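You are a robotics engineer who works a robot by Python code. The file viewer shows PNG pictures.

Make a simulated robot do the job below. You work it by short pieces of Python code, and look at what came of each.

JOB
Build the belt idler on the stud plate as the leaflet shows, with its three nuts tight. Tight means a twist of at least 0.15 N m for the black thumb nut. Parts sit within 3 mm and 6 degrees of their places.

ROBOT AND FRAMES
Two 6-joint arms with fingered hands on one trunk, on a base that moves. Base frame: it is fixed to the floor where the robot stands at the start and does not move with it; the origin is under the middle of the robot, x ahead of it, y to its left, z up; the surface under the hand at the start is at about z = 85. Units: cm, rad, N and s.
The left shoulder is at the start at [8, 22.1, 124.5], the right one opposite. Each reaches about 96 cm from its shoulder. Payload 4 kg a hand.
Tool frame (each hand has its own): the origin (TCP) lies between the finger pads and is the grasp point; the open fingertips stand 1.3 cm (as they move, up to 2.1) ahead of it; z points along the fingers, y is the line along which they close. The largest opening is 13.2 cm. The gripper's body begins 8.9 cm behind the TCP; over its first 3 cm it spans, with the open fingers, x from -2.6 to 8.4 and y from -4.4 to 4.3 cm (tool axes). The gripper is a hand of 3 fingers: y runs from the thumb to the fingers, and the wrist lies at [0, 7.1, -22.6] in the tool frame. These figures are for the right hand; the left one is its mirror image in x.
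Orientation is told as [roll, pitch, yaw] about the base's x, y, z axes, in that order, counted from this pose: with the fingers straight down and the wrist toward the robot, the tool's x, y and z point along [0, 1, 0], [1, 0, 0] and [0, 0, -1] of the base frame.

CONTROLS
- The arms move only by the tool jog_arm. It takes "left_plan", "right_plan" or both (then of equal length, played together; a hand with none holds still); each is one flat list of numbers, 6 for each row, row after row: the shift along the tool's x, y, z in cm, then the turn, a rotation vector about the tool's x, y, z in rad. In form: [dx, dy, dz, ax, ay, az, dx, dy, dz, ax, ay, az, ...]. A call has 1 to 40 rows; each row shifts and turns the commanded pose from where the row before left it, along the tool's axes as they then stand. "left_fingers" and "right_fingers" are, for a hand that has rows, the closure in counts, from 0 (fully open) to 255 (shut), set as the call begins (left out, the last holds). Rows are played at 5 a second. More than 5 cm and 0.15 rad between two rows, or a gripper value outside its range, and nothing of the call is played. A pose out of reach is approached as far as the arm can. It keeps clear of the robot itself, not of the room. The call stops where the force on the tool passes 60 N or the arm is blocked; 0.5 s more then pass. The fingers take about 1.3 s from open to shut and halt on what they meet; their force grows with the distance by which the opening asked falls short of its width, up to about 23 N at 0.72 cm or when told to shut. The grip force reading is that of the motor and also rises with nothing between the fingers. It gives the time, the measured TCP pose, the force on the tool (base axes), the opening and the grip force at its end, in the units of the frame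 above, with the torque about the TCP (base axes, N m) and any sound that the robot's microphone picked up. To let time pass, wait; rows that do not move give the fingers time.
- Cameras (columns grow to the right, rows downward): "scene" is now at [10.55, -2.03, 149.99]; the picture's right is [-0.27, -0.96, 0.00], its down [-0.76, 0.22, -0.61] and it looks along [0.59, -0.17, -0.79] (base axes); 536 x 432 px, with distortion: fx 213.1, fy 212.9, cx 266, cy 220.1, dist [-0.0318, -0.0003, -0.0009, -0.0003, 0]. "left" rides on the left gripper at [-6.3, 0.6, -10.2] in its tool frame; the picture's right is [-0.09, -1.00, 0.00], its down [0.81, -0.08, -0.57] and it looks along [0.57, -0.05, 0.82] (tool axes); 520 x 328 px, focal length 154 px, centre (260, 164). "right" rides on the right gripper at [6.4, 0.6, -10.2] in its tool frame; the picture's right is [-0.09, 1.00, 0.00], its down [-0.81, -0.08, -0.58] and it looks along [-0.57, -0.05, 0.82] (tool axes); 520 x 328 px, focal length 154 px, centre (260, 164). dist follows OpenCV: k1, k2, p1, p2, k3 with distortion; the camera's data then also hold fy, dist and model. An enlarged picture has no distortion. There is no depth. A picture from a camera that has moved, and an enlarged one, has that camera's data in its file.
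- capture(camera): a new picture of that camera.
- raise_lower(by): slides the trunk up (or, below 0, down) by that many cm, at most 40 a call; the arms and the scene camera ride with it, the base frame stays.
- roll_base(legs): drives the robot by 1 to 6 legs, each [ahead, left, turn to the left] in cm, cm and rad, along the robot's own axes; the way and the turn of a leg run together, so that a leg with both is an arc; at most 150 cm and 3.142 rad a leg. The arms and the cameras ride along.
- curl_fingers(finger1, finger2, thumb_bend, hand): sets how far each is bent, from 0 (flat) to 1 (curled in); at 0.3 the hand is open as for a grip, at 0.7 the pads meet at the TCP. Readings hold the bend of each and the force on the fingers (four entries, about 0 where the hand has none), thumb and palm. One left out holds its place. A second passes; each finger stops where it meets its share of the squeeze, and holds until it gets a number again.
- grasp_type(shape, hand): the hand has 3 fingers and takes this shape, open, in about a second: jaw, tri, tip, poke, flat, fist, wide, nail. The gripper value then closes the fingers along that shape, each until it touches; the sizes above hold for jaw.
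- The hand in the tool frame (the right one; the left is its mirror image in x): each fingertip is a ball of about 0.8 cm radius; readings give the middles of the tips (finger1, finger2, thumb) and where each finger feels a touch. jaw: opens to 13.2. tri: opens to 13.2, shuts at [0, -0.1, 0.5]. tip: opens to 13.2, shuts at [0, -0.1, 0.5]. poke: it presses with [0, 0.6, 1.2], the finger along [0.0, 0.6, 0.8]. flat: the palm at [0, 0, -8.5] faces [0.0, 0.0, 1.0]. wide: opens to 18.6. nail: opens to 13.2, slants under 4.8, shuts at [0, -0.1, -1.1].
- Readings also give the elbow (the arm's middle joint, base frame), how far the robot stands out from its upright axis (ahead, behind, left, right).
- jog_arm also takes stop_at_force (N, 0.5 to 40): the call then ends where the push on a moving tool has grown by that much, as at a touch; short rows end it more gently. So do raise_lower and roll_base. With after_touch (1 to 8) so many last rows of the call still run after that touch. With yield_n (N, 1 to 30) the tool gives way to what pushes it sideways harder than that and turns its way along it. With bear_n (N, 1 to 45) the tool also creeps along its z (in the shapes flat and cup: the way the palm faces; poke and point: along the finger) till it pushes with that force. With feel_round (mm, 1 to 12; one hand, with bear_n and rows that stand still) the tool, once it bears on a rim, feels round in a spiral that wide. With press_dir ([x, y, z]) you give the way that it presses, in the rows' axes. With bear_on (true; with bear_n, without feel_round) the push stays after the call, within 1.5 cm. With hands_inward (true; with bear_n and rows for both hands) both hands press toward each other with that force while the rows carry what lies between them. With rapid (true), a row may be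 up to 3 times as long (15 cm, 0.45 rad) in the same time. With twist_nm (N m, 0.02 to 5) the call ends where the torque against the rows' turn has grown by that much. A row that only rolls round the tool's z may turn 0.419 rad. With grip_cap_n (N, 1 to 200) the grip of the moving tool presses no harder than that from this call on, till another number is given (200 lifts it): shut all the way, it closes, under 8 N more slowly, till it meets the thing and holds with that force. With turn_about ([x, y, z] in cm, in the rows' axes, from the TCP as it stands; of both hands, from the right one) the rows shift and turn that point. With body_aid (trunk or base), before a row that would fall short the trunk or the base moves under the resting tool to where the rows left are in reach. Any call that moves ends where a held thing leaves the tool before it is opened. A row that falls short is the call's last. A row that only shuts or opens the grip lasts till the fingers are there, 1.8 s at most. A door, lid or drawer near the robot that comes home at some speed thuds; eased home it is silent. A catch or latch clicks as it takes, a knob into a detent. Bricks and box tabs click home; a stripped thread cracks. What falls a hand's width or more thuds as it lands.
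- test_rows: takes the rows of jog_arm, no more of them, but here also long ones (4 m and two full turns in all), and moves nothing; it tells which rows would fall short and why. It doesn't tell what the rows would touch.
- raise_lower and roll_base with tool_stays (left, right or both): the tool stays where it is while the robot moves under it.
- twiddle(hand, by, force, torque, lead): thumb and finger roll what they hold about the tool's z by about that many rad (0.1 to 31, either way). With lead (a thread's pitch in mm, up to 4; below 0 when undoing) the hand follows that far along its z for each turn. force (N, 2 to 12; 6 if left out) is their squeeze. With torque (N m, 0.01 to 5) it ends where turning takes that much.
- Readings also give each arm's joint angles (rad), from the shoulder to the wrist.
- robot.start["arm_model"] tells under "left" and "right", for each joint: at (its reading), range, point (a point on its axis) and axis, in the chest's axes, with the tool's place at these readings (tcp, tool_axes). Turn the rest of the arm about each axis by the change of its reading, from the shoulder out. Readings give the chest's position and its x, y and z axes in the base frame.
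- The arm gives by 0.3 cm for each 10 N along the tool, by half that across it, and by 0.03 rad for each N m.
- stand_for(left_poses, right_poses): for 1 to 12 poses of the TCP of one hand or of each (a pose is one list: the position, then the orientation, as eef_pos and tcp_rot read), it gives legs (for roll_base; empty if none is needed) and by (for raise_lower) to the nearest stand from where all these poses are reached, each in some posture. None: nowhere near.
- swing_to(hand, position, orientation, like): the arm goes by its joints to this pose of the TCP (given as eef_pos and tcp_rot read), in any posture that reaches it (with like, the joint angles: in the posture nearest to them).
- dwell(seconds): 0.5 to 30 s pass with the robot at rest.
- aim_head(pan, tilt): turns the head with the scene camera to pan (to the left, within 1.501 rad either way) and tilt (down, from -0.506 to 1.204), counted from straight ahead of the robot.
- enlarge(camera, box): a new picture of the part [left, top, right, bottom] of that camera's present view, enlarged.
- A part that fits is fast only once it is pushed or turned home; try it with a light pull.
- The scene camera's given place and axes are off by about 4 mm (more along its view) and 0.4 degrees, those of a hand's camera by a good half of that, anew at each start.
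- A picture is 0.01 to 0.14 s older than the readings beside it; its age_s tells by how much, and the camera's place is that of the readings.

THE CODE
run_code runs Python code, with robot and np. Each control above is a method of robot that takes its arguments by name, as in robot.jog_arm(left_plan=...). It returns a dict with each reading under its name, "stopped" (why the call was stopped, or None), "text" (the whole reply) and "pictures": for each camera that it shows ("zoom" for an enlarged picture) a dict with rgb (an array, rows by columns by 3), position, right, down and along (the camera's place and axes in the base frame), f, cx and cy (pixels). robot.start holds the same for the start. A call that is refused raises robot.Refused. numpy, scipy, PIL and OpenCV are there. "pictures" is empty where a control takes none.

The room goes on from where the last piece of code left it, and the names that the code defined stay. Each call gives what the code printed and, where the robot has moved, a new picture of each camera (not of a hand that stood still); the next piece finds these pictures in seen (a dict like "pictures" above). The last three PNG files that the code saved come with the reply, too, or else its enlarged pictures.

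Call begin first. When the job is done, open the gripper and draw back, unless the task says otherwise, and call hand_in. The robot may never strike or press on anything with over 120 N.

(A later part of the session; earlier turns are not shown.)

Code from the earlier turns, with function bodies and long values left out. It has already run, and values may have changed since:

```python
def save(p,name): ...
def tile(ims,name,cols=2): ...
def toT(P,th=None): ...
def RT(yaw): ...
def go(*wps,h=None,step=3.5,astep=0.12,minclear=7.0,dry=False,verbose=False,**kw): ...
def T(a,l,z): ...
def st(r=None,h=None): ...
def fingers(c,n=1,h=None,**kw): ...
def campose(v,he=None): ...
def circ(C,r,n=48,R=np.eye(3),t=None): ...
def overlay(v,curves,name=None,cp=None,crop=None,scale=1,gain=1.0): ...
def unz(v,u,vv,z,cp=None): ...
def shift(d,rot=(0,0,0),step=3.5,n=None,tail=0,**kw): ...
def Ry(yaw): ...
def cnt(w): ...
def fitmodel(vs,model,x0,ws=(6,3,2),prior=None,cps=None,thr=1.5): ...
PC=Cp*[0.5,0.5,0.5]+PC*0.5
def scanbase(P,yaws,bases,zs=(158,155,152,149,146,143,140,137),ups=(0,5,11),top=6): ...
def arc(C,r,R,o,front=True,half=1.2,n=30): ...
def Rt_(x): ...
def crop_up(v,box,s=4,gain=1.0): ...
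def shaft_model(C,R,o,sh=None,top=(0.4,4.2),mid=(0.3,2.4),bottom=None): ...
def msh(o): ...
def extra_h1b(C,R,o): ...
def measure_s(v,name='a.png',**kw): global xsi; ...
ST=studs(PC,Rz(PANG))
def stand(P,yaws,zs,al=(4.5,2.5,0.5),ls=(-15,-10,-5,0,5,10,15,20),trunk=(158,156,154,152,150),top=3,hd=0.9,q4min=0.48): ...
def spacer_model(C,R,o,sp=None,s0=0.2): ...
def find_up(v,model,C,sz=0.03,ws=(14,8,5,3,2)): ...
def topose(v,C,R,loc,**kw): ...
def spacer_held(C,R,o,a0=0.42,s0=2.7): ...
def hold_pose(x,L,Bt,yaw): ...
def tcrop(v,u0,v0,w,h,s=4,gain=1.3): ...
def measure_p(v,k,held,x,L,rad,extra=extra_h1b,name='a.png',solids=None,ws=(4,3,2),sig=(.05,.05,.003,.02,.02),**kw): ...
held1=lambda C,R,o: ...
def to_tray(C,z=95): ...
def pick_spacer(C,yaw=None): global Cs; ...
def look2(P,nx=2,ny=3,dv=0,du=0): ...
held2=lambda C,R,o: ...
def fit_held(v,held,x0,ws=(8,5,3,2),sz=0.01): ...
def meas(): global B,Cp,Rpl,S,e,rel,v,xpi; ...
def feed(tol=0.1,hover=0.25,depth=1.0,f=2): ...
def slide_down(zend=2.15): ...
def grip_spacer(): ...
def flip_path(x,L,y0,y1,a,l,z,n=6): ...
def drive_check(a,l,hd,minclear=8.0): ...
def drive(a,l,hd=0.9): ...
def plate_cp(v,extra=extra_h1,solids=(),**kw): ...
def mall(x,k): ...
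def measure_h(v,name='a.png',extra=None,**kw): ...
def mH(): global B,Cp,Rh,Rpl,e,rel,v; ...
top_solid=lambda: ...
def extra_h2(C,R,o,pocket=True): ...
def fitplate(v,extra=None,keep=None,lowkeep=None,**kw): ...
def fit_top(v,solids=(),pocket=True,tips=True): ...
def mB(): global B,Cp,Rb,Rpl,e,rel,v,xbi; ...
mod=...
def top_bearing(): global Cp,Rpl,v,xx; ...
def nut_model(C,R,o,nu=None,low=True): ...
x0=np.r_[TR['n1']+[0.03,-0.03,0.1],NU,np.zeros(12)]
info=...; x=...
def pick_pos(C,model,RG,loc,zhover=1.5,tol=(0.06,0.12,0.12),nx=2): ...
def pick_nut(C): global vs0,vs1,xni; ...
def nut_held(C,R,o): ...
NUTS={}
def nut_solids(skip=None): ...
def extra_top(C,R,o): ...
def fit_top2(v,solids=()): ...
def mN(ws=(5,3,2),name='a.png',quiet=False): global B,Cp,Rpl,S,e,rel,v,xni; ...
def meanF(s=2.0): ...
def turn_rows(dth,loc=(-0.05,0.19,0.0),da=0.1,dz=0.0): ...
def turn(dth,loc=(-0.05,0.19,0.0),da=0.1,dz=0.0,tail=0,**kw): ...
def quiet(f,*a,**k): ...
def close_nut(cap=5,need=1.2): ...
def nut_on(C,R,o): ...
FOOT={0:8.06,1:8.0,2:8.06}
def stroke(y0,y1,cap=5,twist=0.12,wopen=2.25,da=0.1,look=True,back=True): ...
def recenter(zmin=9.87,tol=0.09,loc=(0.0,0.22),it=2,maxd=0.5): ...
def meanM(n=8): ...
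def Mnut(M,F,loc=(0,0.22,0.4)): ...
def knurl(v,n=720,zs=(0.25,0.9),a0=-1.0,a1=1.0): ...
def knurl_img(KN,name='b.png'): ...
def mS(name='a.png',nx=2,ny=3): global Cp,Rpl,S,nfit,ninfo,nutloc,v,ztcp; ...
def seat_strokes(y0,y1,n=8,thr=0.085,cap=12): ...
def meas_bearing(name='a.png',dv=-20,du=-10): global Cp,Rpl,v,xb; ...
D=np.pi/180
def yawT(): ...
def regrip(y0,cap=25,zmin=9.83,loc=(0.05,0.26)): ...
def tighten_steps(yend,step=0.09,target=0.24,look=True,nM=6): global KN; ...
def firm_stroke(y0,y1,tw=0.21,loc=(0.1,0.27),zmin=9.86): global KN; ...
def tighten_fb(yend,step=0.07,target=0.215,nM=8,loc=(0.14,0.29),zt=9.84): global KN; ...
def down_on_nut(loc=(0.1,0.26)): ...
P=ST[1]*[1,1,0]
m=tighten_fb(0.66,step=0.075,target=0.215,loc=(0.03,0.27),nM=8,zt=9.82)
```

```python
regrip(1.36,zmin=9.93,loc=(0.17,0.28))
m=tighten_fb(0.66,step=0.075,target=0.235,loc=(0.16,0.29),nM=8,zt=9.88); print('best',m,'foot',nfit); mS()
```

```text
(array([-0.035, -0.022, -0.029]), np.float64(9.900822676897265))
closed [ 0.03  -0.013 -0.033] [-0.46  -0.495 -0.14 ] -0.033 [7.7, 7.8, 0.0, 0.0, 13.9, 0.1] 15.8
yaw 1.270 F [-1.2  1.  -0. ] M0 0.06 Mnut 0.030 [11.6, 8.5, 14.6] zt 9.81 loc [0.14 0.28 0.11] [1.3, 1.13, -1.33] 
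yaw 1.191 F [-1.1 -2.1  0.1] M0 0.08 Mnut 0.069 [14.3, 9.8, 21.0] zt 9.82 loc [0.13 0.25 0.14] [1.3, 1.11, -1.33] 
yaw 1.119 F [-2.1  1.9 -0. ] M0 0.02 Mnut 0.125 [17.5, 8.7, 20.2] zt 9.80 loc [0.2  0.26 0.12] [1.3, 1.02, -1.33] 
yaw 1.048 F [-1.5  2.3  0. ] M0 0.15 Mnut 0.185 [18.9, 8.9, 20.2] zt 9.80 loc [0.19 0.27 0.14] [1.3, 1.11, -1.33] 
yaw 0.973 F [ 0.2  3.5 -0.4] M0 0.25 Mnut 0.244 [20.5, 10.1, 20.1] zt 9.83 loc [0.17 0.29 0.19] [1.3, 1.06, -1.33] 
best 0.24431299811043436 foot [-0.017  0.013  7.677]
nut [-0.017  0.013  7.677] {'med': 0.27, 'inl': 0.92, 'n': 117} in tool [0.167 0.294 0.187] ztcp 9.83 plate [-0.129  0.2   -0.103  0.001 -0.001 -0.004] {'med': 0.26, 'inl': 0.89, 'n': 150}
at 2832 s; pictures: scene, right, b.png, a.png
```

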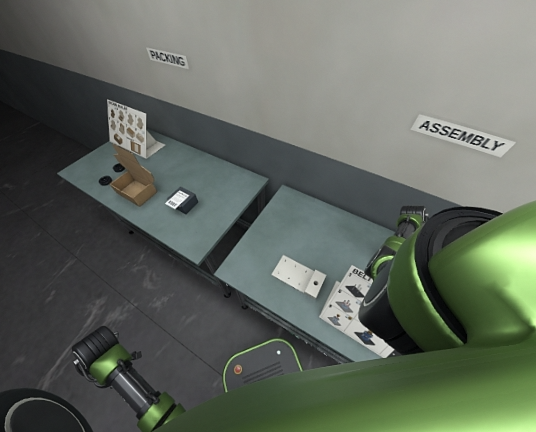

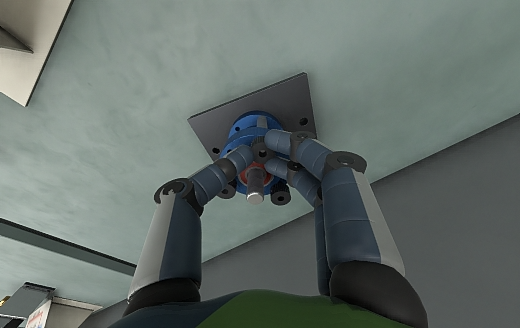

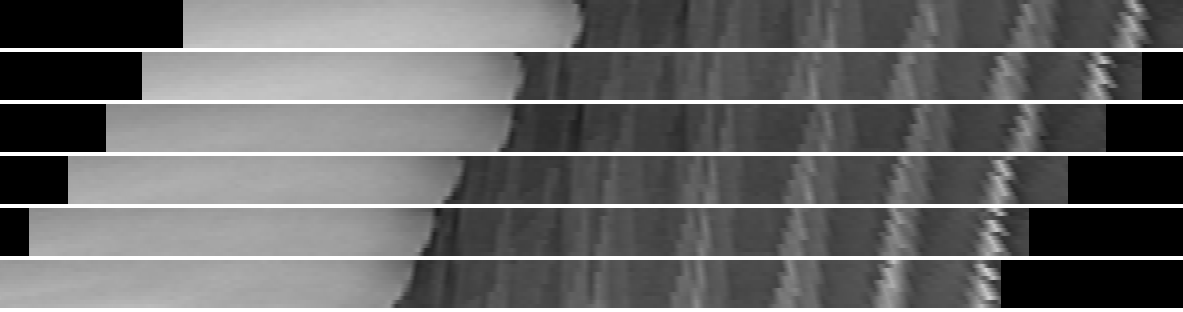

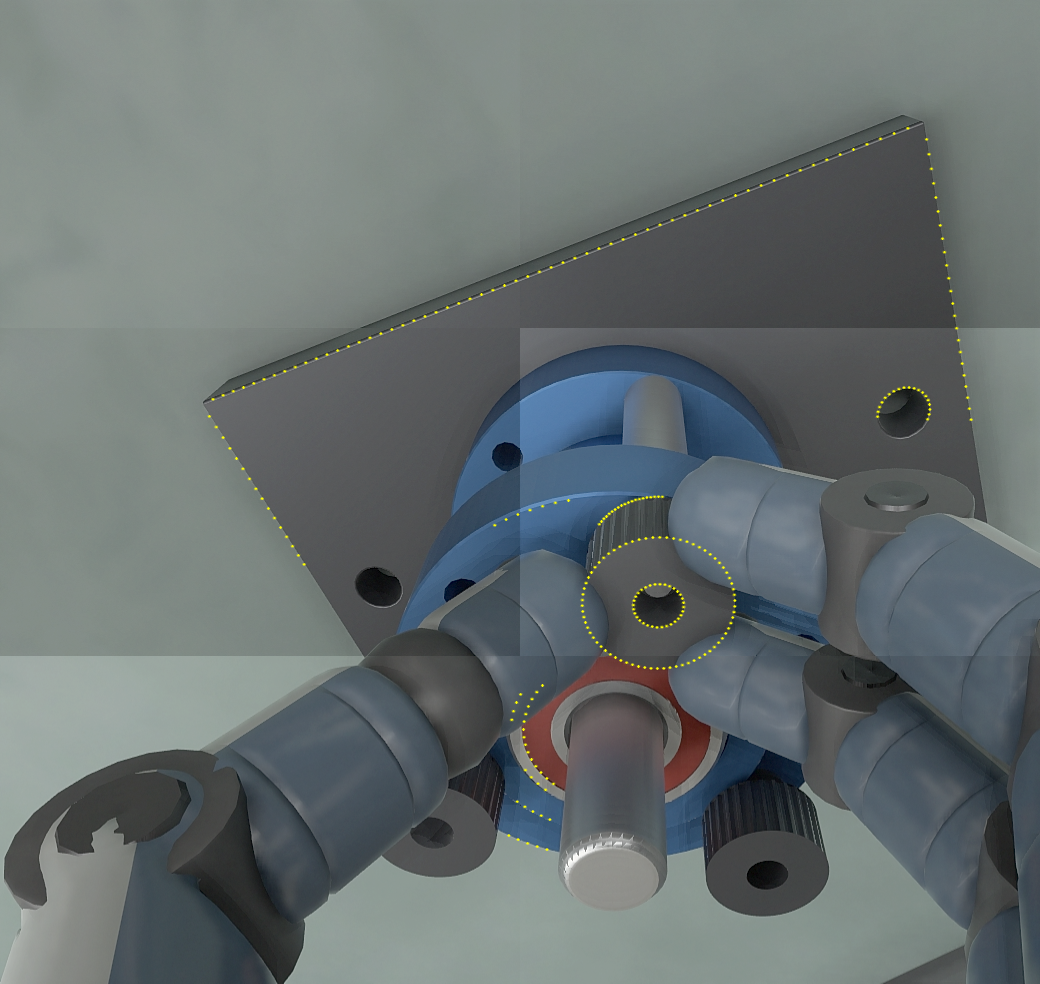

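```python
NUTS[1]=0.244
def leave_nut(ymid):
    fingers(cnt(2.5)); turn(ymid-yawT(),loc=(nutloc[0],nutloc[1],0),da=0.1,stop_at_force=4)
    shift([0,0,3.0],step=0.5,stop_at_force=4); shift([0,0,4.7],step=1.2); fingers(cnt(2.3)); st()
leave_nut(1.1)
go((T(78,6,104.5),RT(1.6)),step=2.5)
drive(4.5,14); st()
KS=0; P=ST[0]*[1,1,0]
go((P+[0,0,103],RT(1.65)),(P+[0,0,PC[2]+13.2],RT(1.65)),verbose=True,step=2.0); FOOT[0]=7.67; mS(name=None)
down_on_nut(loc=(0.12,0.26))
regrip(1.70,zmin=9.93,loc=(0.15,0.26))
m=tighten_steps(1.10,step=0.075,target=0.235,nM=8); mS()
```

```text
t 2838.0 T [ 76.623  -3.047 104.4  ] rp [0.002 0.004] yawT 1.100 F [0.0, 0.2, -0.7] M [0.0, 0.0, -0.02] w 2.33 gf [0.0, 0.1, 0.1, 0.1, 0.0, 0.1] stop: None
drive clearance {'up': 16.0, 'fore': 11.9, 'hand': 24.0, 'fing': 23.7, 'cam': 17.7}
base [ 1.93  13.506] 0.893 None
base [ 4.586 14.553] 0.895 None
t 2843.3 T [ 79.863   0.06  104.84 ] rp [-0.003 -0.002] yawT 1.601 F [0.5, 0.7, 0.6] M [0.01, 0.0, -0.02] w 2.36 gf [0.0, 0.1, 0.1, 0.1, 0.0, 0.0] stop: None
check True {'up': 15.9, 'fore': 11.8, 'hand': 27.3, 'fing': 27.2, 'cam': 21.0} q [ 0.97   0.466  0.     1.113 -0.693 -1.478 -1.695]
nut [-0.013  0.008  7.68 ] {'med': 0.24, 'inl': 0.99, 'n': 124} in tool [0.257 0.285 3.309] ztcp 12.96 plate [-0.033  0.186  0.005  0.002 -0.003 -0.003] {'med': 0.45, 'inl': 0.75, 'n': 420}
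nut [-0.022  0.005  7.685] {'med': 0.24, 'inl': 0.97, 'n': 124} in tool [0.03  0.206 1.868] ztcp 11.52 plate [ 0.003  0.093 -0.016  0.002 -0.003 -0.003] {'med': 0.55, 'inl': 0.76, 'n': 392}
nut [-0.032  0.004  7.7  ] {'med': 0.24, 'inl': 0.98, 'n': 122} in tool [0.243 0.287 0.212] ztcp 9.88 plate [-0.164  0.215 -0.013  0.003 -0.003 -0.001] {'med': 0.44, 'inl': 0.85, 'n': 338}
(array([ 0.067, -0.003, -0.059]), np.float64(9.870850710483236))
closed [0.038 0.015 0.04 ] [ 0.055 -0.67   0.018] 0.040 [11.0, 7.8, 0.0, 0.1, 17.7, 0.0] 20.3
yaw 1.630 F [ 2.  -1.5  0.1] M0 0.14 Mnut 0.130 [16.7, 9.8, 23.0] foot 7.705 zt 9.81 loc [0.23 0.24 0.13] [[0.81, 0.94, 0.49], [-0.72, 0.64, 0.35], [0.19, -0.88, 0.3]] ["right joints allow a turn about the tool's z of: [0.873, -1.222]"]
yaw 1.554 F [ 3.2 -0.6 -0. ] M0 0.14 Mnut 0.116 [18.5, 12.9, 21.6] foot 7.709 zt 9.83 loc [0.19 0.27 0.15] [[0.78, 0.96, 0.52], [-0.66, 0.85, 0.57], [0.12, -0.71, 0.33]] ["right joints allow a turn about the tool's z of: [0.873, -1.222]"]
yaw 1.479 F [ 1.4 -1.   0.1] M0 0.1 Mnut 0.107 [19.9, 14.5, 21.0] foot 7.699 zt 9.82 loc [0.15 0.26 0.15] [[0.77, 0.99, 0.44], [-0.68, 0.78, 0.45], [-0.04, -0.68, 0.27]] ["right joints allow a turn about the tool's z of: [0.873, -1.222]"]
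yaw 1.404 F [-1.4 -0.9 -0.1] M0 0.15 Mnut 0.123 [20.2, 14.1, 20.6] foot 7.692 zt 9.83 loc [0.09 0.21 0.17] [[0.73, 0.88, 0.44], [-0.71, 0.78, 0.44], [0.03, -0.82, 0.2]] ["right joints allow a turn about the tool's z of: [0.698, -1.396]"]
yaw 1.334 F [-1.7 -1.3 -0.1] M0 0.17 Mnut 0.152 [19.5, 12.5, 22.3] foot 7.702 zt 9.82 loc [0.11 0.19 0.15] [[0.81, 0.86, 0.5], [-0.72, 0.82, 0.6], [0.01, -0.8, 0.34]] ["right joints allow a turn about the tool's z of: [0.698, -1.396]"]
yaw 1.256 F [-0.3 -1.9  0.7] M0 0.19 Mnut 0.169 [18.3, 11.6, 24.0] foot 7.696 zt 9.80 loc [0.14 0.18 0.13] [[0.9, 0.77, 0.56], [-0.72, 0.64, 0.52], [0.07, -0.82, 0.33]] ["right joints allow a turn about the tool's z of: [0.524, -1.571]"]
yaw 1.185 F [-0.5 -1.2  0. ] M0 0.21 Mnut 0.209 [18.4, 11.1, 23.7] foot 7.691 zt 9.82 loc [0.16 0.2  0.16] [[0.83, 0.77, 0.42], [-0.83, 0.71, 0.48], [0.12, -0.79, 0.33]] ["right joints allow a turn about the tool's z of: [0.524, -1.571]"]
yaw 1.110 F [-0.6 -1.3 -0.1] M0 0.28 Mnut 0.266 [19.0, 11.6, 24.2] foot 7.686 zt 9.83 loc [0.14 0.2  0.18] [[0.79, 0.81, 0.51], [-0.84, 0.71, 0.49], [0.17, -0.76, 0.25]] ["right joints allow a turn about the tool's z of: [0.524, -1.745]"]
nut [-0.04   0.007  7.688] {'med': 0.27, 'inl': 0.91, 'n': 116} in tool [0.144 0.206 0.177] ztcp 9.83 plate [-0.104  0.145  0.027  0.    -0.001 -0.004] {'med': 0.42, 'inl': 0.91, 'n': 322}
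at 2901 s; pictures: scene, right, left, b.png, a.png
```

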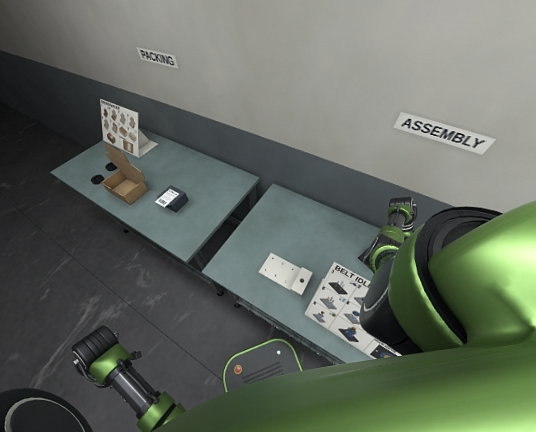

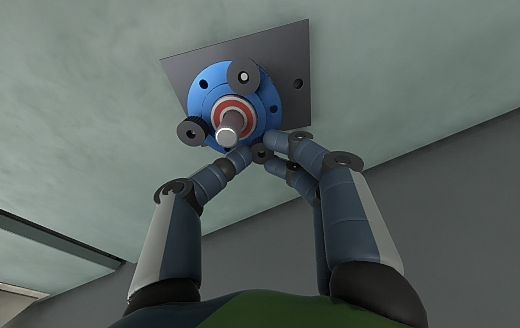

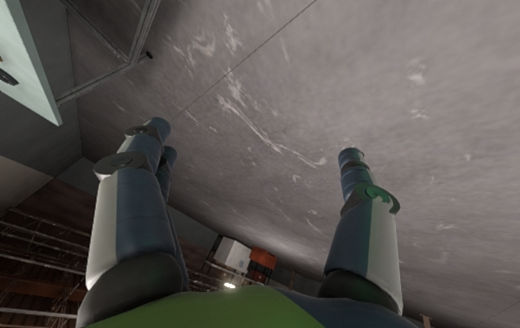

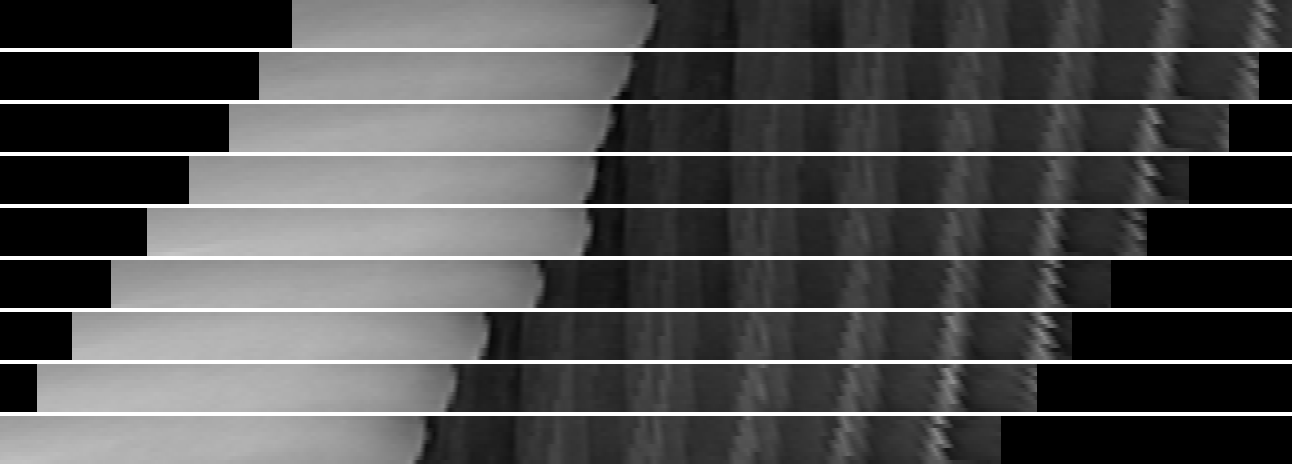

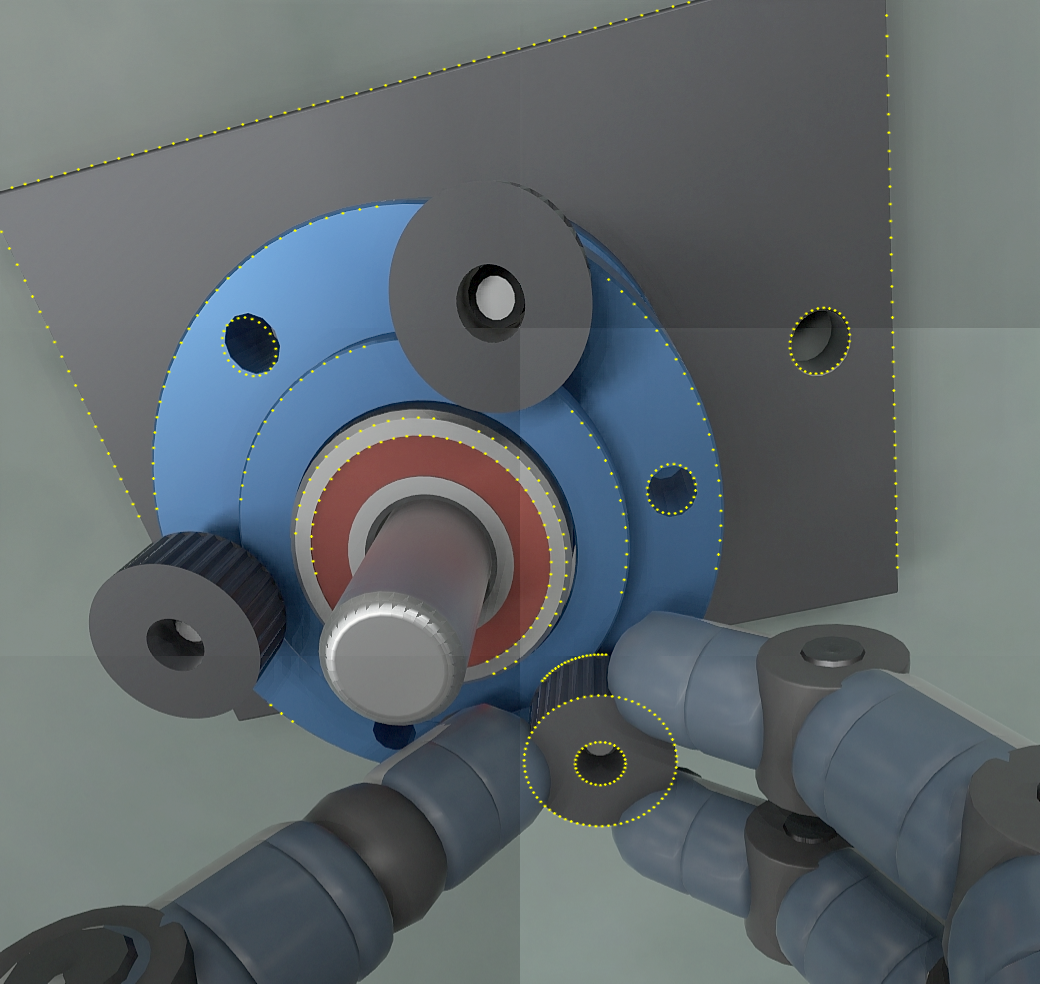

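```python
NUTS[0]=0.266
leave_nut(1.35)
go((T(78,18,104.5),RT(2.0)),(T(78,38,105),RT(175*D)),step=2.5,verbose=True)
drive(2.5,-30); st()
KS=2; P=ST[2]*[1,1,0]
go((P+[0,0,103],RT(188*D)),(P+[0,0,PC[2]+13.4],RT(188*D)),verbose=True,step=2.0); FOOT[2]=7.64; mS(name=None)
down_on_nut(loc=(0.12,0.26))
regrip(194*D,zmin=9.90,loc=(0.16,0.26))
m=tighten_steps(159*D,step=0.075,target=0.235,nM=8); mS()
```

```text
t 2907.8 T [ 81.687  -4.536 104.28 ] rp [-0.001  0.   ] yawT 1.350 F [-0.1, 1.2, -0.8] M [0.0, -0.04, 0.04] w 2.33 gf [0.0, 0.0, 0.0, 0.0, 0.0, 0.1] stop: None
check True {'up': 16.0, 'fore': 11.3, 'hand': 24.2, 'fing': 24.0, 'cam': 18.4} q [ 0.264  0.462  0.     1.268 -0.471 -1.206 -2.373]
drive clearance {'up': 18.4, 'fore': 12.9, 'hand': 21.7, 'fing': 22.5, 'cam': 22.7}
base [  2.364 -29.524] 0.899 None
t 2915.9 T [ 75.656  -5.932 105.21 ] rp [-0.009  0.002] yawT 3.054 F [-0.3, -0.3, -0.4] M [0.0, 0.01, -0.02] w 2.36 gf [0.0, 0.0, 0.0, 0.0, 0.0, 0.0] stop: None
check True {'up': 17.9, 'fore': 10.8, 'hand': 21.0, 'fing': 23.6, 'cam': 24.1} q [ 0.35   0.45   0.     1.145 -0.317 -0.963 -2.638]
nut [0.01  0.052 7.746] {'med': 0.24, 'inl': 0.94, 'n': 122} in tool [-0.185  0.252  3.668] ztcp 13.39 plate [-0.093  0.213  0.035  0.    -0.001 -0.005] {'med': 0.42, 'inl': 0.85, 'n': 247}
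nut [0.001 0.048 7.711] {'med': 0.24, 'inl': 0.98, 'n': 123} in tool [0.195 0.181 1.825] ztcp 11.51 plate [-0.22   0.16   0.062  0.    -0.001 -0.003] {'med': 0.36, 'inl': 0.86, 'n': 214}
nut [0.003 0.005 7.626] {'med': 0.25, 'inl': 0.97, 'n': 123} in tool [0.098 0.245 0.278] ztcp 9.87 plate [-0.144  0.056  0.169  0.    -0.001 -0.005] {'med': 0.42, 'inl': 0.81, 'n': 179}
(array([ 0.001, -0.027,  0.062]), np.float64(9.962296789780991))
closed [-0.01   0.03  -0.015] [2.247 1.11  0.1  ] -0.013 [12.3, 9.8, 0.0, 0.1, 21.3, 0.0] 23.3
yaw 3.311 F [ 2.4  2.1 -0. ] M0 0.04 Mnut 0.043 [14.2, 8.8, 22.5] foot 7.629 zt 9.82 loc [0.17 0.23 0.23] [[0.96, 0.91, 0.49], [-0.71, 0.75, 0.36], [0.04, -0.63, 0.36]] ["right joints allow a turn about the tool's z of: [1.222, -0.175]"]
yaw 3.237 F [ 2.5  1.9 -0. ] M0 0.13 Mnut 0.125 [15.7, 8.6, 23.0] foot 7.628 zt 9.83 loc [0.17 0.22 0.23] [[0.76, 0.97, 0.52], [-0.74, 0.65, 0.42], [0.13, -0.79, 0.33]] ["right joints allow a turn about the tool's z of: [1.047, -0.175]"]
yaw 3.170 F [2.3 1.1 0.1] M0 0.2 Mnut 0.202 [17.8, 8.9, 24.7] foot 7.612 zt 9.79 loc [0.17 0.22 0.21] [[0.79, 0.93, 0.48], [-0.84, 0.66, 0.4], [0.14, -0.79, 0.28]] ["right joints allow a turn about the tool's z of: [1.047, -0.349]"]
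yaw 3.093 F [3.7 0.2 0.1] M0 0.23 Mnut 0.208 [17.3, 9.8, 24.2] foot 7.622 zt 9.79 loc [0.15 0.21 0.2 ] [[0.87, 0.79, 0.44], [-0.79, 0.71, 0.46], [0.13, -0.79, 0.27]] ["right joints allow a turn about the tool's z of: [1.047, -0.349]"]
yaw 3.013 F [ 2.3 -1.  -0.1] M0 0.08 Mnut 0.081 [12.5, 13.6, 21.1] foot 7.645 zt 9.80 loc [0.05 0.23 0.19] [[0.77, 0.83, 0.35], [-0.73, 0.79, 0.47], [-0.19, -0.85, 0.27]] ["right joints allow a turn about the tool's z of: [0.873, -0.524]"]
yaw 2.935 F [ 4.8 -0.3 -0. ] M0 0.13 Mnut 0.124 [13.3, 14.8, 23.0] foot 7.655 zt 9.81 loc [0.03 0.19 0.19] [[0.62, 0.67, 0.42], [-0.84, 0.85, 0.48], [-0.07, -0.78, 0.28]] ["right joints allow a turn about the tool's z of: [0.873, -0.524]"]
yaw 2.863 F [ 3.3 -1.4 -0. ] M0 0.15 Mnut 0.160 [16.2, 14.9, 22.6] foot 7.658 zt 9.83 loc [0.11 0.22 0.21] [[0.71, 0.72, 0.51], [-0.8, 0.84, 0.55], [-0.07, -0.79, 0.22]] ["right joints allow a turn about the tool's z of: [0.698, -0.698]"]
yaw 2.790 F [ 2.7 -2.  -0. ] M0 0.18 Mnut 0.186 [19.1, 15.7, 23.2] foot 7.660 zt 9.80 loc [-0.    0.2   0.17] [[0.74, 0.66, 0.62], [-0.84, 0.96, 0.41], [-0.02, -0.82, 0.32]] ["right joints allow a turn about the tool's z of: [0.698, -0.698]"]
nut [-0.079  0.008  7.656] {'med': 0.42, 'inl': 0.89, 'n': 106} in tool [-0.001  0.196  0.179] ztcp 9.80 plate [-0.205 -0.017  0.147 -0.001 -0.001 -0.003] {'med': 0.29, 'inl': 0.84, 'n': 149}
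at 2974 s; pictures: scene, right, left, b.png, a.png
```

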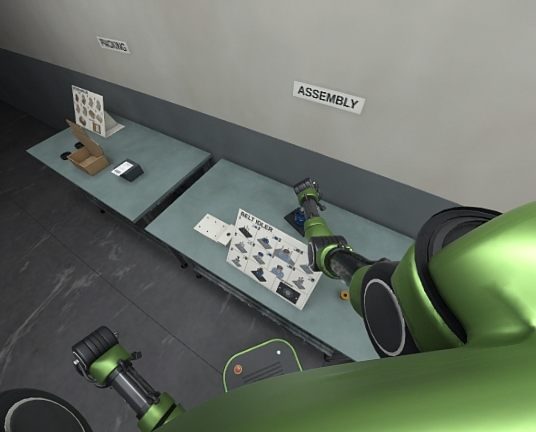

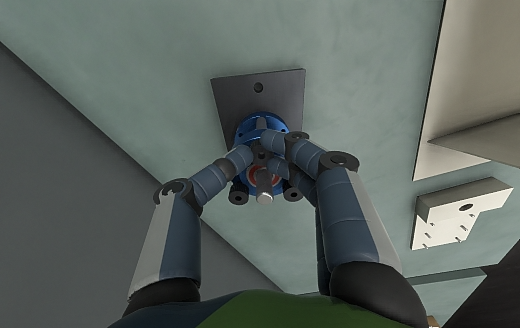

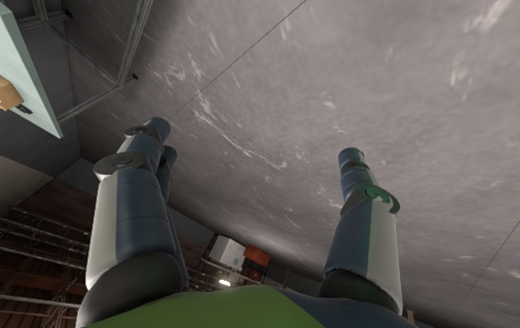

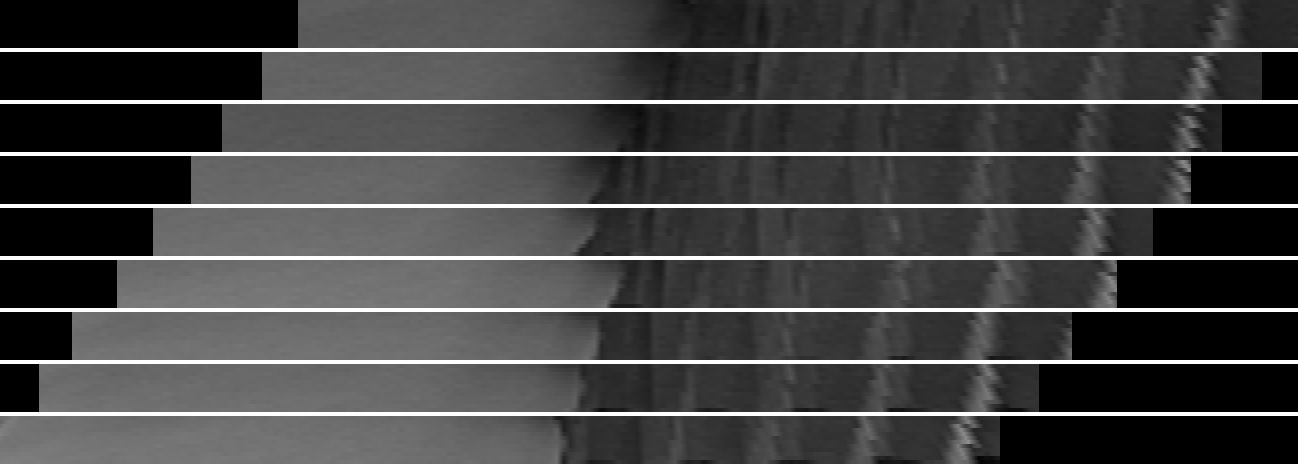

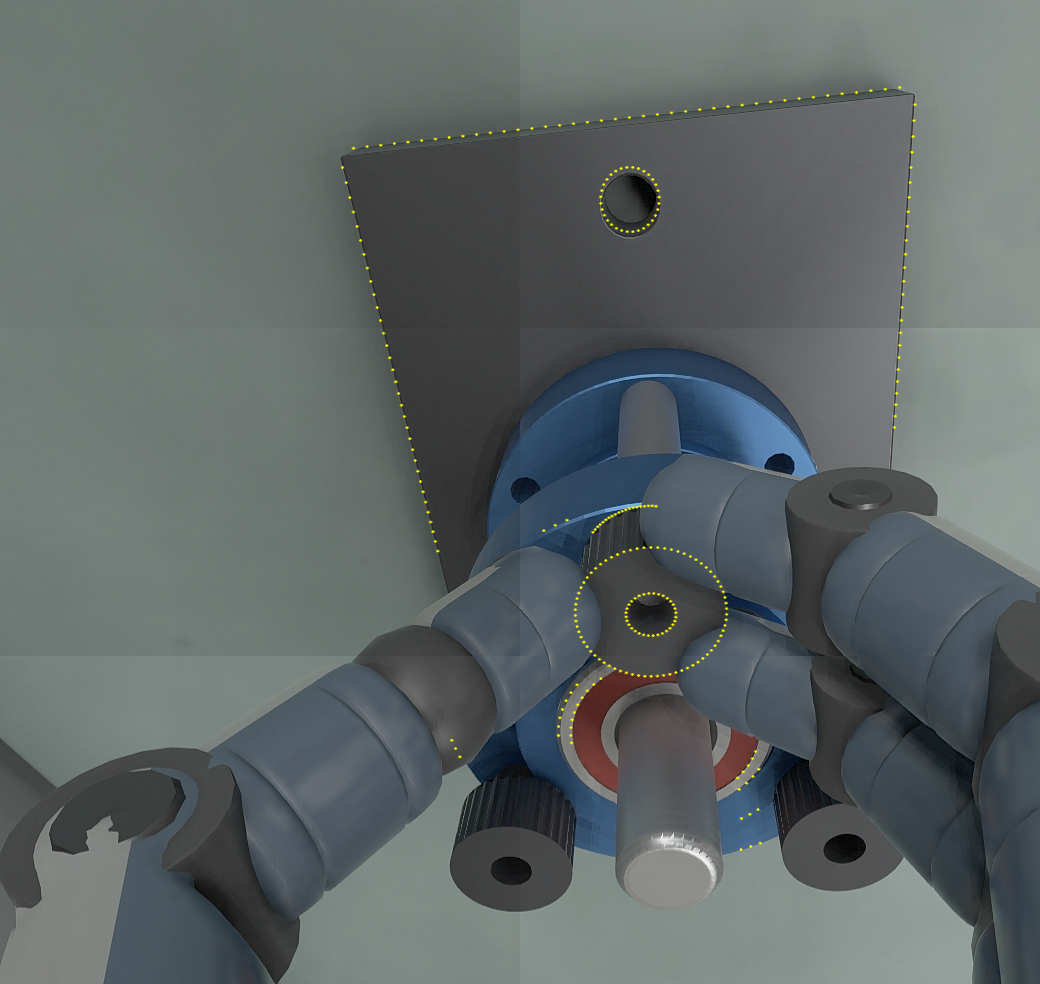

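```python
NUTS[2]=0.208
leave_nut(175*D)
PU=T(51.8,-39.9,88.0)
bases=[(a,l,0.9) for a in (2.5,-4,-10) for l in (-30,-40,-50,-60,-70)]
for yaw in (120,150,175,200):
    print(yaw); scanbase(PU,[yaw*D],bases,zs=(157.7,152,146),ups=(0,6,14),top=4)
```

```text
t 2981.5 T [ 77.654  -7.891 104.59 ] rp [ 0.002 -0.002] yawT 3.049 F [0.3, -0.7, 0.2] M [0.01, 0.02, -0.04] w 2.22 gf [0.1, 0.0, 0.1, 0.0, 0.0, 0.0] stop: None
120
(7.1, (2.5, -30, 0.9), 2.0943951023931953, 157.7, array([ 0.74 , -0.339,  0.   ,  1.708, -0.707, -1.185, -1.721]))
(7.1, (2.5, -40, 0.9), 2.0943951023931953, 157.7, array([ 0.37 , -0.251,  0.   ,  1.64 , -0.707, -1.437, -1.449]))
(7.1, (2.5, -50, 0.9), 2.0943951023931953, 157.7, array([ 0.11 , -0.09 ,  0.   ,  1.49 , -0.67 , -1.609, -1.259]))
(7.1, (-4, -30, 0.9), 2.0943951023931953, 157.7, array([ 0.774, -0.174,  0.   ,  1.572, -0.695, -1.185, -1.769]))
150
(10.2, (2.5, -30, 0.9), 2.6179938779914944, 157.7, array([ 0.843, -0.411,  0.   ,  1.758, -0.513, -0.805, -2.304]))
(10.2, (2.5, -40, 0.9), 2.6179938779914944, 157.7, array([ 0.409, -0.341,  0.   ,  1.71 , -0.675, -1.064, -1.883]))
(10.2, (2.5, -50, 0.9), 2.6179938779914944, 157.7, array([ 0.109, -0.186,  0.   ,  1.583, -0.708, -1.275, -1.656]))
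(10.2, (2.5, -60, 0.9), 2.6179938779914944, 157.7, array([-0.079,  0.022,  0.   ,  1.37 , -0.71 , -1.392, -1.508]))
175
(12.4, (2.5, -40, 0.9), 3.0543261909900767, 157.7, array([ 0.508, -0.393,  0.   ,  1.746, -0.443, -0.765, -2.433]))
(12.4, (2.5, -50, 0.9), 3.0543261909900767, 157.7, array([ 0.161, -0.255,  0.   ,  1.643, -0.612, -0.968, -2.07 ]))
(12.4, (2.5, -60, 0.9), 3.0543261909900767, 157.7, array([-0.054, -0.058,  0.   ,  1.457, -0.67 , -1.105, -1.881]))
(12.4, (2.5, -70, 0.9), 3.0543261909900767, 157.7, array([-0.188,  0.185,  0.   ,  1.168, -0.706, -1.153, -1.736]))
200
(12.7, (2.5, -30, 0.9), 3.490658503988659, 157.7, array([ 1.128, -0.411,  0.   ,  1.758,  0.508, -0.803,  2.309]))
(12.7, (2.5, -50, 0.9), 3.490658503988659, 157.7, array([ 0.26 , -0.297,  0.   ,  1.676, -0.283, -0.724, -2.701]))
(12.7, (2.5, -60, 0.9), 3.490658503988659, 157.7, array([ 0.01 , -0.116,  0.   ,  1.517, -0.463, -0.834, -2.387]))
(12.7, (2.5, -70, 0.9), 3.490658503988659, 157.7, array([-0.145,  0.112,  0.   ,  1.263, -0.56 , -0.886, -2.195]))
at 2982 s; pictures: scene, right
```

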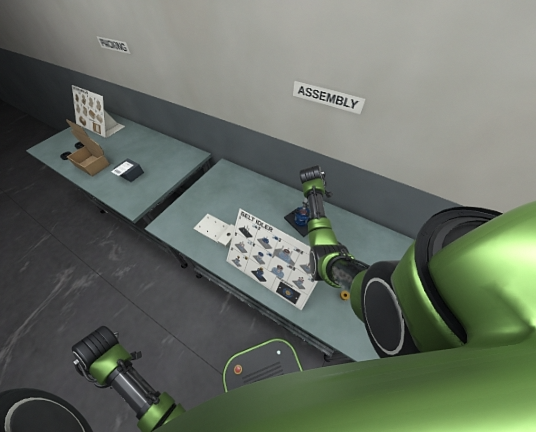

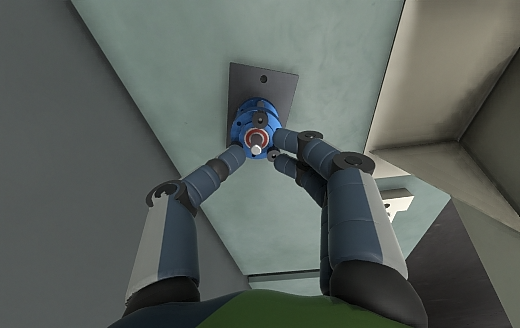

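```python
drive(0,-42); st()
YP=168*D
go((T(73,-43,104),RT(YP)),(T(56,-42,102),RT(YP)),(T(51.8,-39.9,97),RT(YP)),verbose=True,step=3)
fingers(cnt(7.0),grip_cap_n=8); st()
v=look2(T(51.8,-39.9,87),2,2,0,0); save(v,'a.png')
```

```text
drive clearance {'up': 18.1, 'fore': 12.7, 'hand': 21.5, 'fing': 22.7, 'cam': 22.8}
base [ -0.308 -42.358] 0.899 None
t 2983.7 T [ 74.887 -19.924 104.42 ] rp [ 0.003 -0.002] yawT 3.054 F [0.0, 0.0, 0.5] M [-0.03, 0.01, 0.01] w 2.25 gf [0.0, 0.0, 0.1, 0.0, 0.0, 0.1] stop: None
check True {'up': 23.7, 'fore': 13.6, 'hand': 13.3, 'fing': 13.8, 'cam': 13.7} q [ 0.46  -0.339  0.     1.977 -0.453 -1.092 -2.393]
t 2989.5 T [ 51.578 -39.995  97.01 ] rp [0.    0.001] yawT 2.931 F [0.6, 0.0, -0.4] M [-0.03, 0.0, -0.01] w 6.87 gf [0.0, 0.1, 0.0, 0.0, 0.0, 0.1] stop: None
at 2990 s; pictures: scene, right, left, a.png
```

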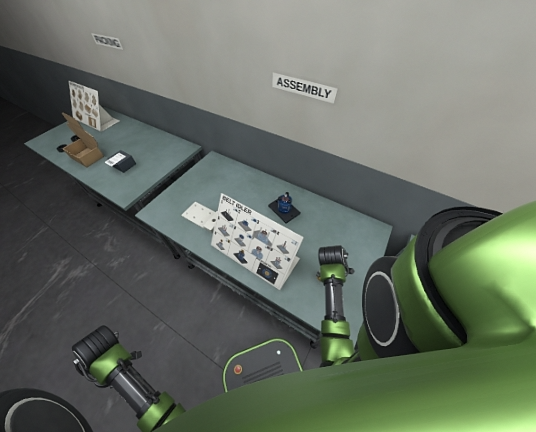

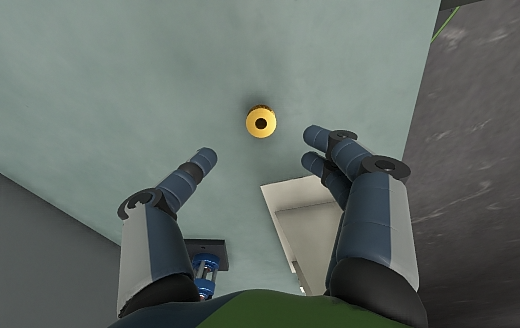

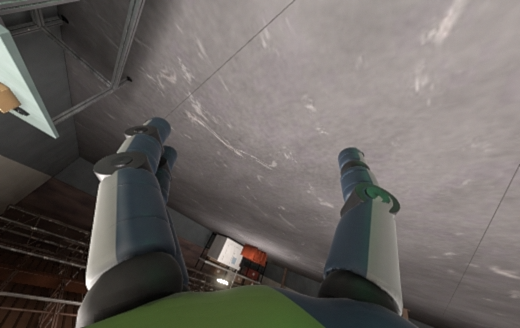

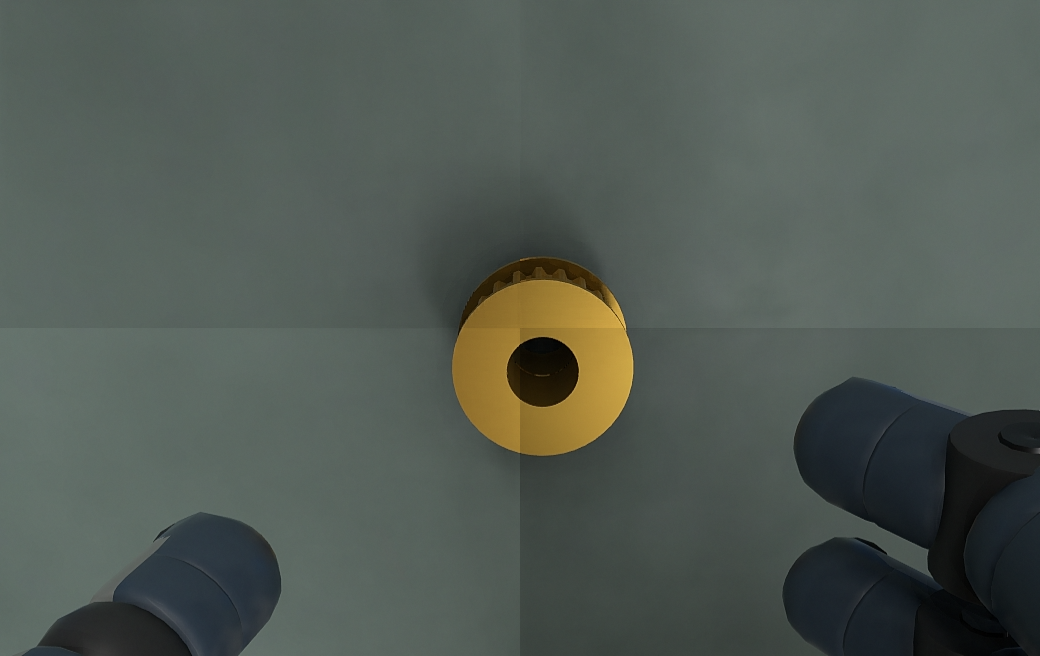

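```python
vp=[v]; R=RT(YP); P0=T(51.8,-39.9,0)
go((P0+[0,0,92.5]+R[:,0]*0.0,R),step=2); vp.append(look2(T(51.8,-39.9,87),2,2,0,0))
go((P0+[0,0,91]+R[:,0]*8.0,R),step=2); vp.append(look2(T(51.8,-39.9,87),2,2,0,0))
tile([vp[1]['rgb'],vp[2]['rgb']],'a.png',cols=1)
```

```text
at 2994 s; pictures: scene, right, a.png
```

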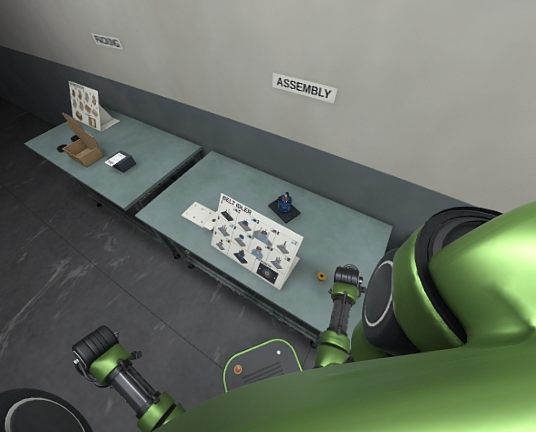

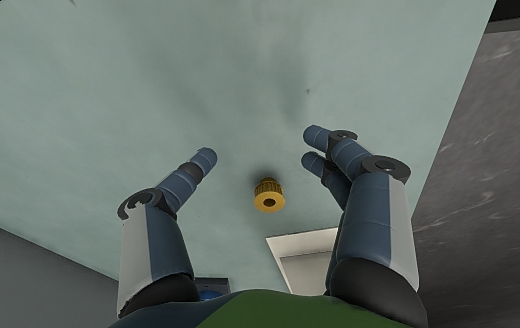

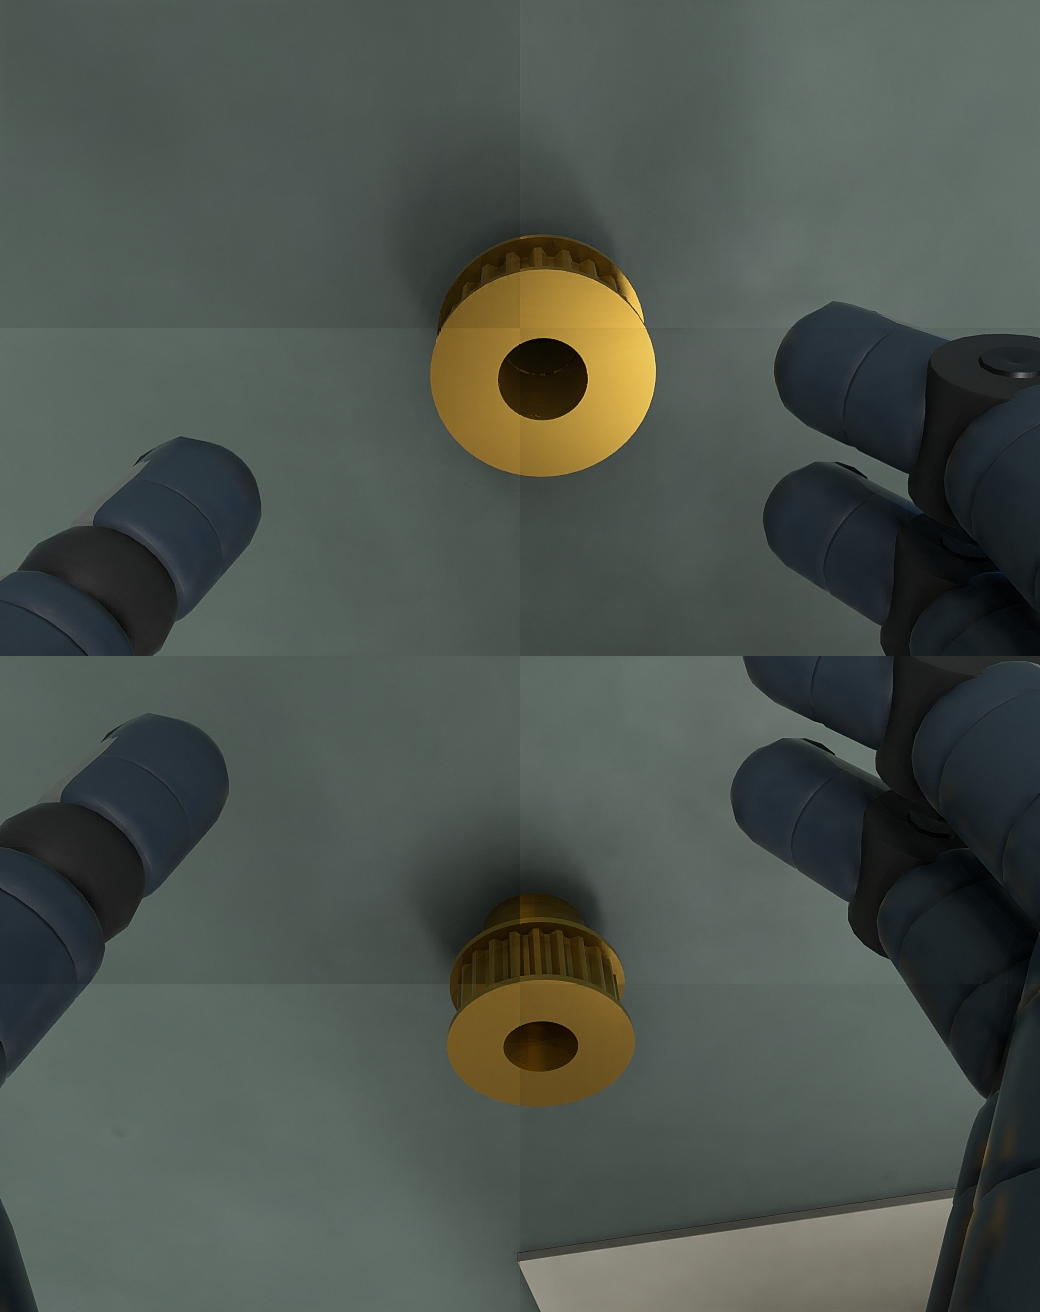

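```python
def ray_pt(v,uv,z): return unz(v,uv,z)
def pul_model(C,R,o,d=None,hub=False):
    ro,ri,Lf,rh,L=PUL if d is None else d; Z=R[:,2]; C=np.asarray(C)
    out=[(circ(C,ro,90,R),True),(circ(C,ri,48,R),True),arc(C-Z*Lf,ro,R,o,True,1.0)]
    if hub: out.append(arc(C-Z*L,rh,R,o,True,0.9))
    return out
# rough centre by triangulating the bore centre
def tri(vs,uvs):
    A=[];b=[]
    for v_,uv in zip(vs,uvs):
        o=campose(v_)[0]; d=unz(v_,np.array(uv,float),85.0)-o; d=np.ravel(d); d/=np.linalg.norm(d); M=np.eye(3)-np.outer(d,d); A.append(M); b.append(M@o)
    return np.linalg.lstsq(np.concatenate(A),np.concatenate(b),rcond=None)[0]
C0=tri(vp,[(543,372),(543,379),(541,1046-656)]); print(toT(C0))
os_=[campose(v_)[0] for v_ in vp]
def mod(x,k):
    C=x[:3]+(x[8+3*(k-1):11+3*(k-1)] if k else 0)
    return pul_model(C,np.eye(3),os_[k],x[3:8],hub=(k==2))
x0=np.r_[C0,2.0,0.8,2.0,1.3,C0[2]-85,np.zeros(6)]
x,info=fitmodel(vp,mod,x0,ws=(20,14,8,5,3,2),prior=(x0,np.r_[[1]*8,[0.03]*6]),thr=0.8); print(toT(x[:3]),x[3:8],x[8:],info)
tile([overlay(v_,mod(x,k),None,crop=40,scale=2,gain=1.6) for k,v_ in enumerate(vp)],'a.png',cols=3)
```

```text
Traceback (most recent call last):
  File "code176", line 13, in <module>
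    C0=tri(vp,[(543,372),(543,379),(541,1046-656)]); print(toT(C0))
  File "code176", line 11, in tri
    o=campose(v_)[0]; d=unz(v_,np.array(uv,float),85.0)-o; d=np.ravel(d); d/=np.linalg.norm(d); M=np.eye(3)-np.outer(d,d); A.append(M); b.append(M@o)
                        ~~~^^^^^^^^^^^^^^^^^^^^^^^^^^^^
TypeError: unz() missing 1 required positional argument: 'z'
at 2994 s; pictures: none, as the robot has not moved
```

```python
def tri(vs,uvs):
    A=[];b=[]
    for v_,uv in zip(vs,uvs):
        o=campose(v_)[0]; d=np.ravel(unz(v_,uv[0],uv[1],85.0))-o; d/=np.linalg.norm(d); M=np.eye(3)-np.outer(d,d); A.append(M); b.append(M@o)
    return np.linalg.lstsq(np.concatenate(A),np.concatenate(b),rcond=None)[0]
C0=tri(vp,[(543,372),(543,379),(541,1046-656)]); print(toT(C0))
os_=[campose(v_)[0] for v_ in vp]
def mod(x,k):
    C=x[:3]+(x[8+3*(k-1):11+3*(k-1)] if k else 0)
    return pul_model(C,np.eye(3),os_[k],x[3:8],hub=(k==2))
x0=np.r_[C0,2.0,0.8,2.0,1.3,C0[2]-85,np.zeros(6)]
x,info=fitmodel(vp,mod,x0,ws=(20,14,8,5,3,2),prior=(x0,np.r_[[1]*8,[0.03]*6]),thr=0.8); print(toT(x[:3]),x[3:8],x[8:],info)
tile([overlay(v_,mod(x,k),None,crop=40,scale=2,gain=1.6) for k,v_ in enumerate(vp)],'a.png',cols=3)
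```

```text
[ 51.471 -39.342  88.255]
[ 51.438 -39.24   88.189] [1.916 0.76  1.653 1.198 3.425] [ 0.017 -0.169  0.04   0.064 -0.143  0.102] {'med': 0.22, 'inl': 1.0, 'n': 534}
at 2994 s; pictures: a.png
```

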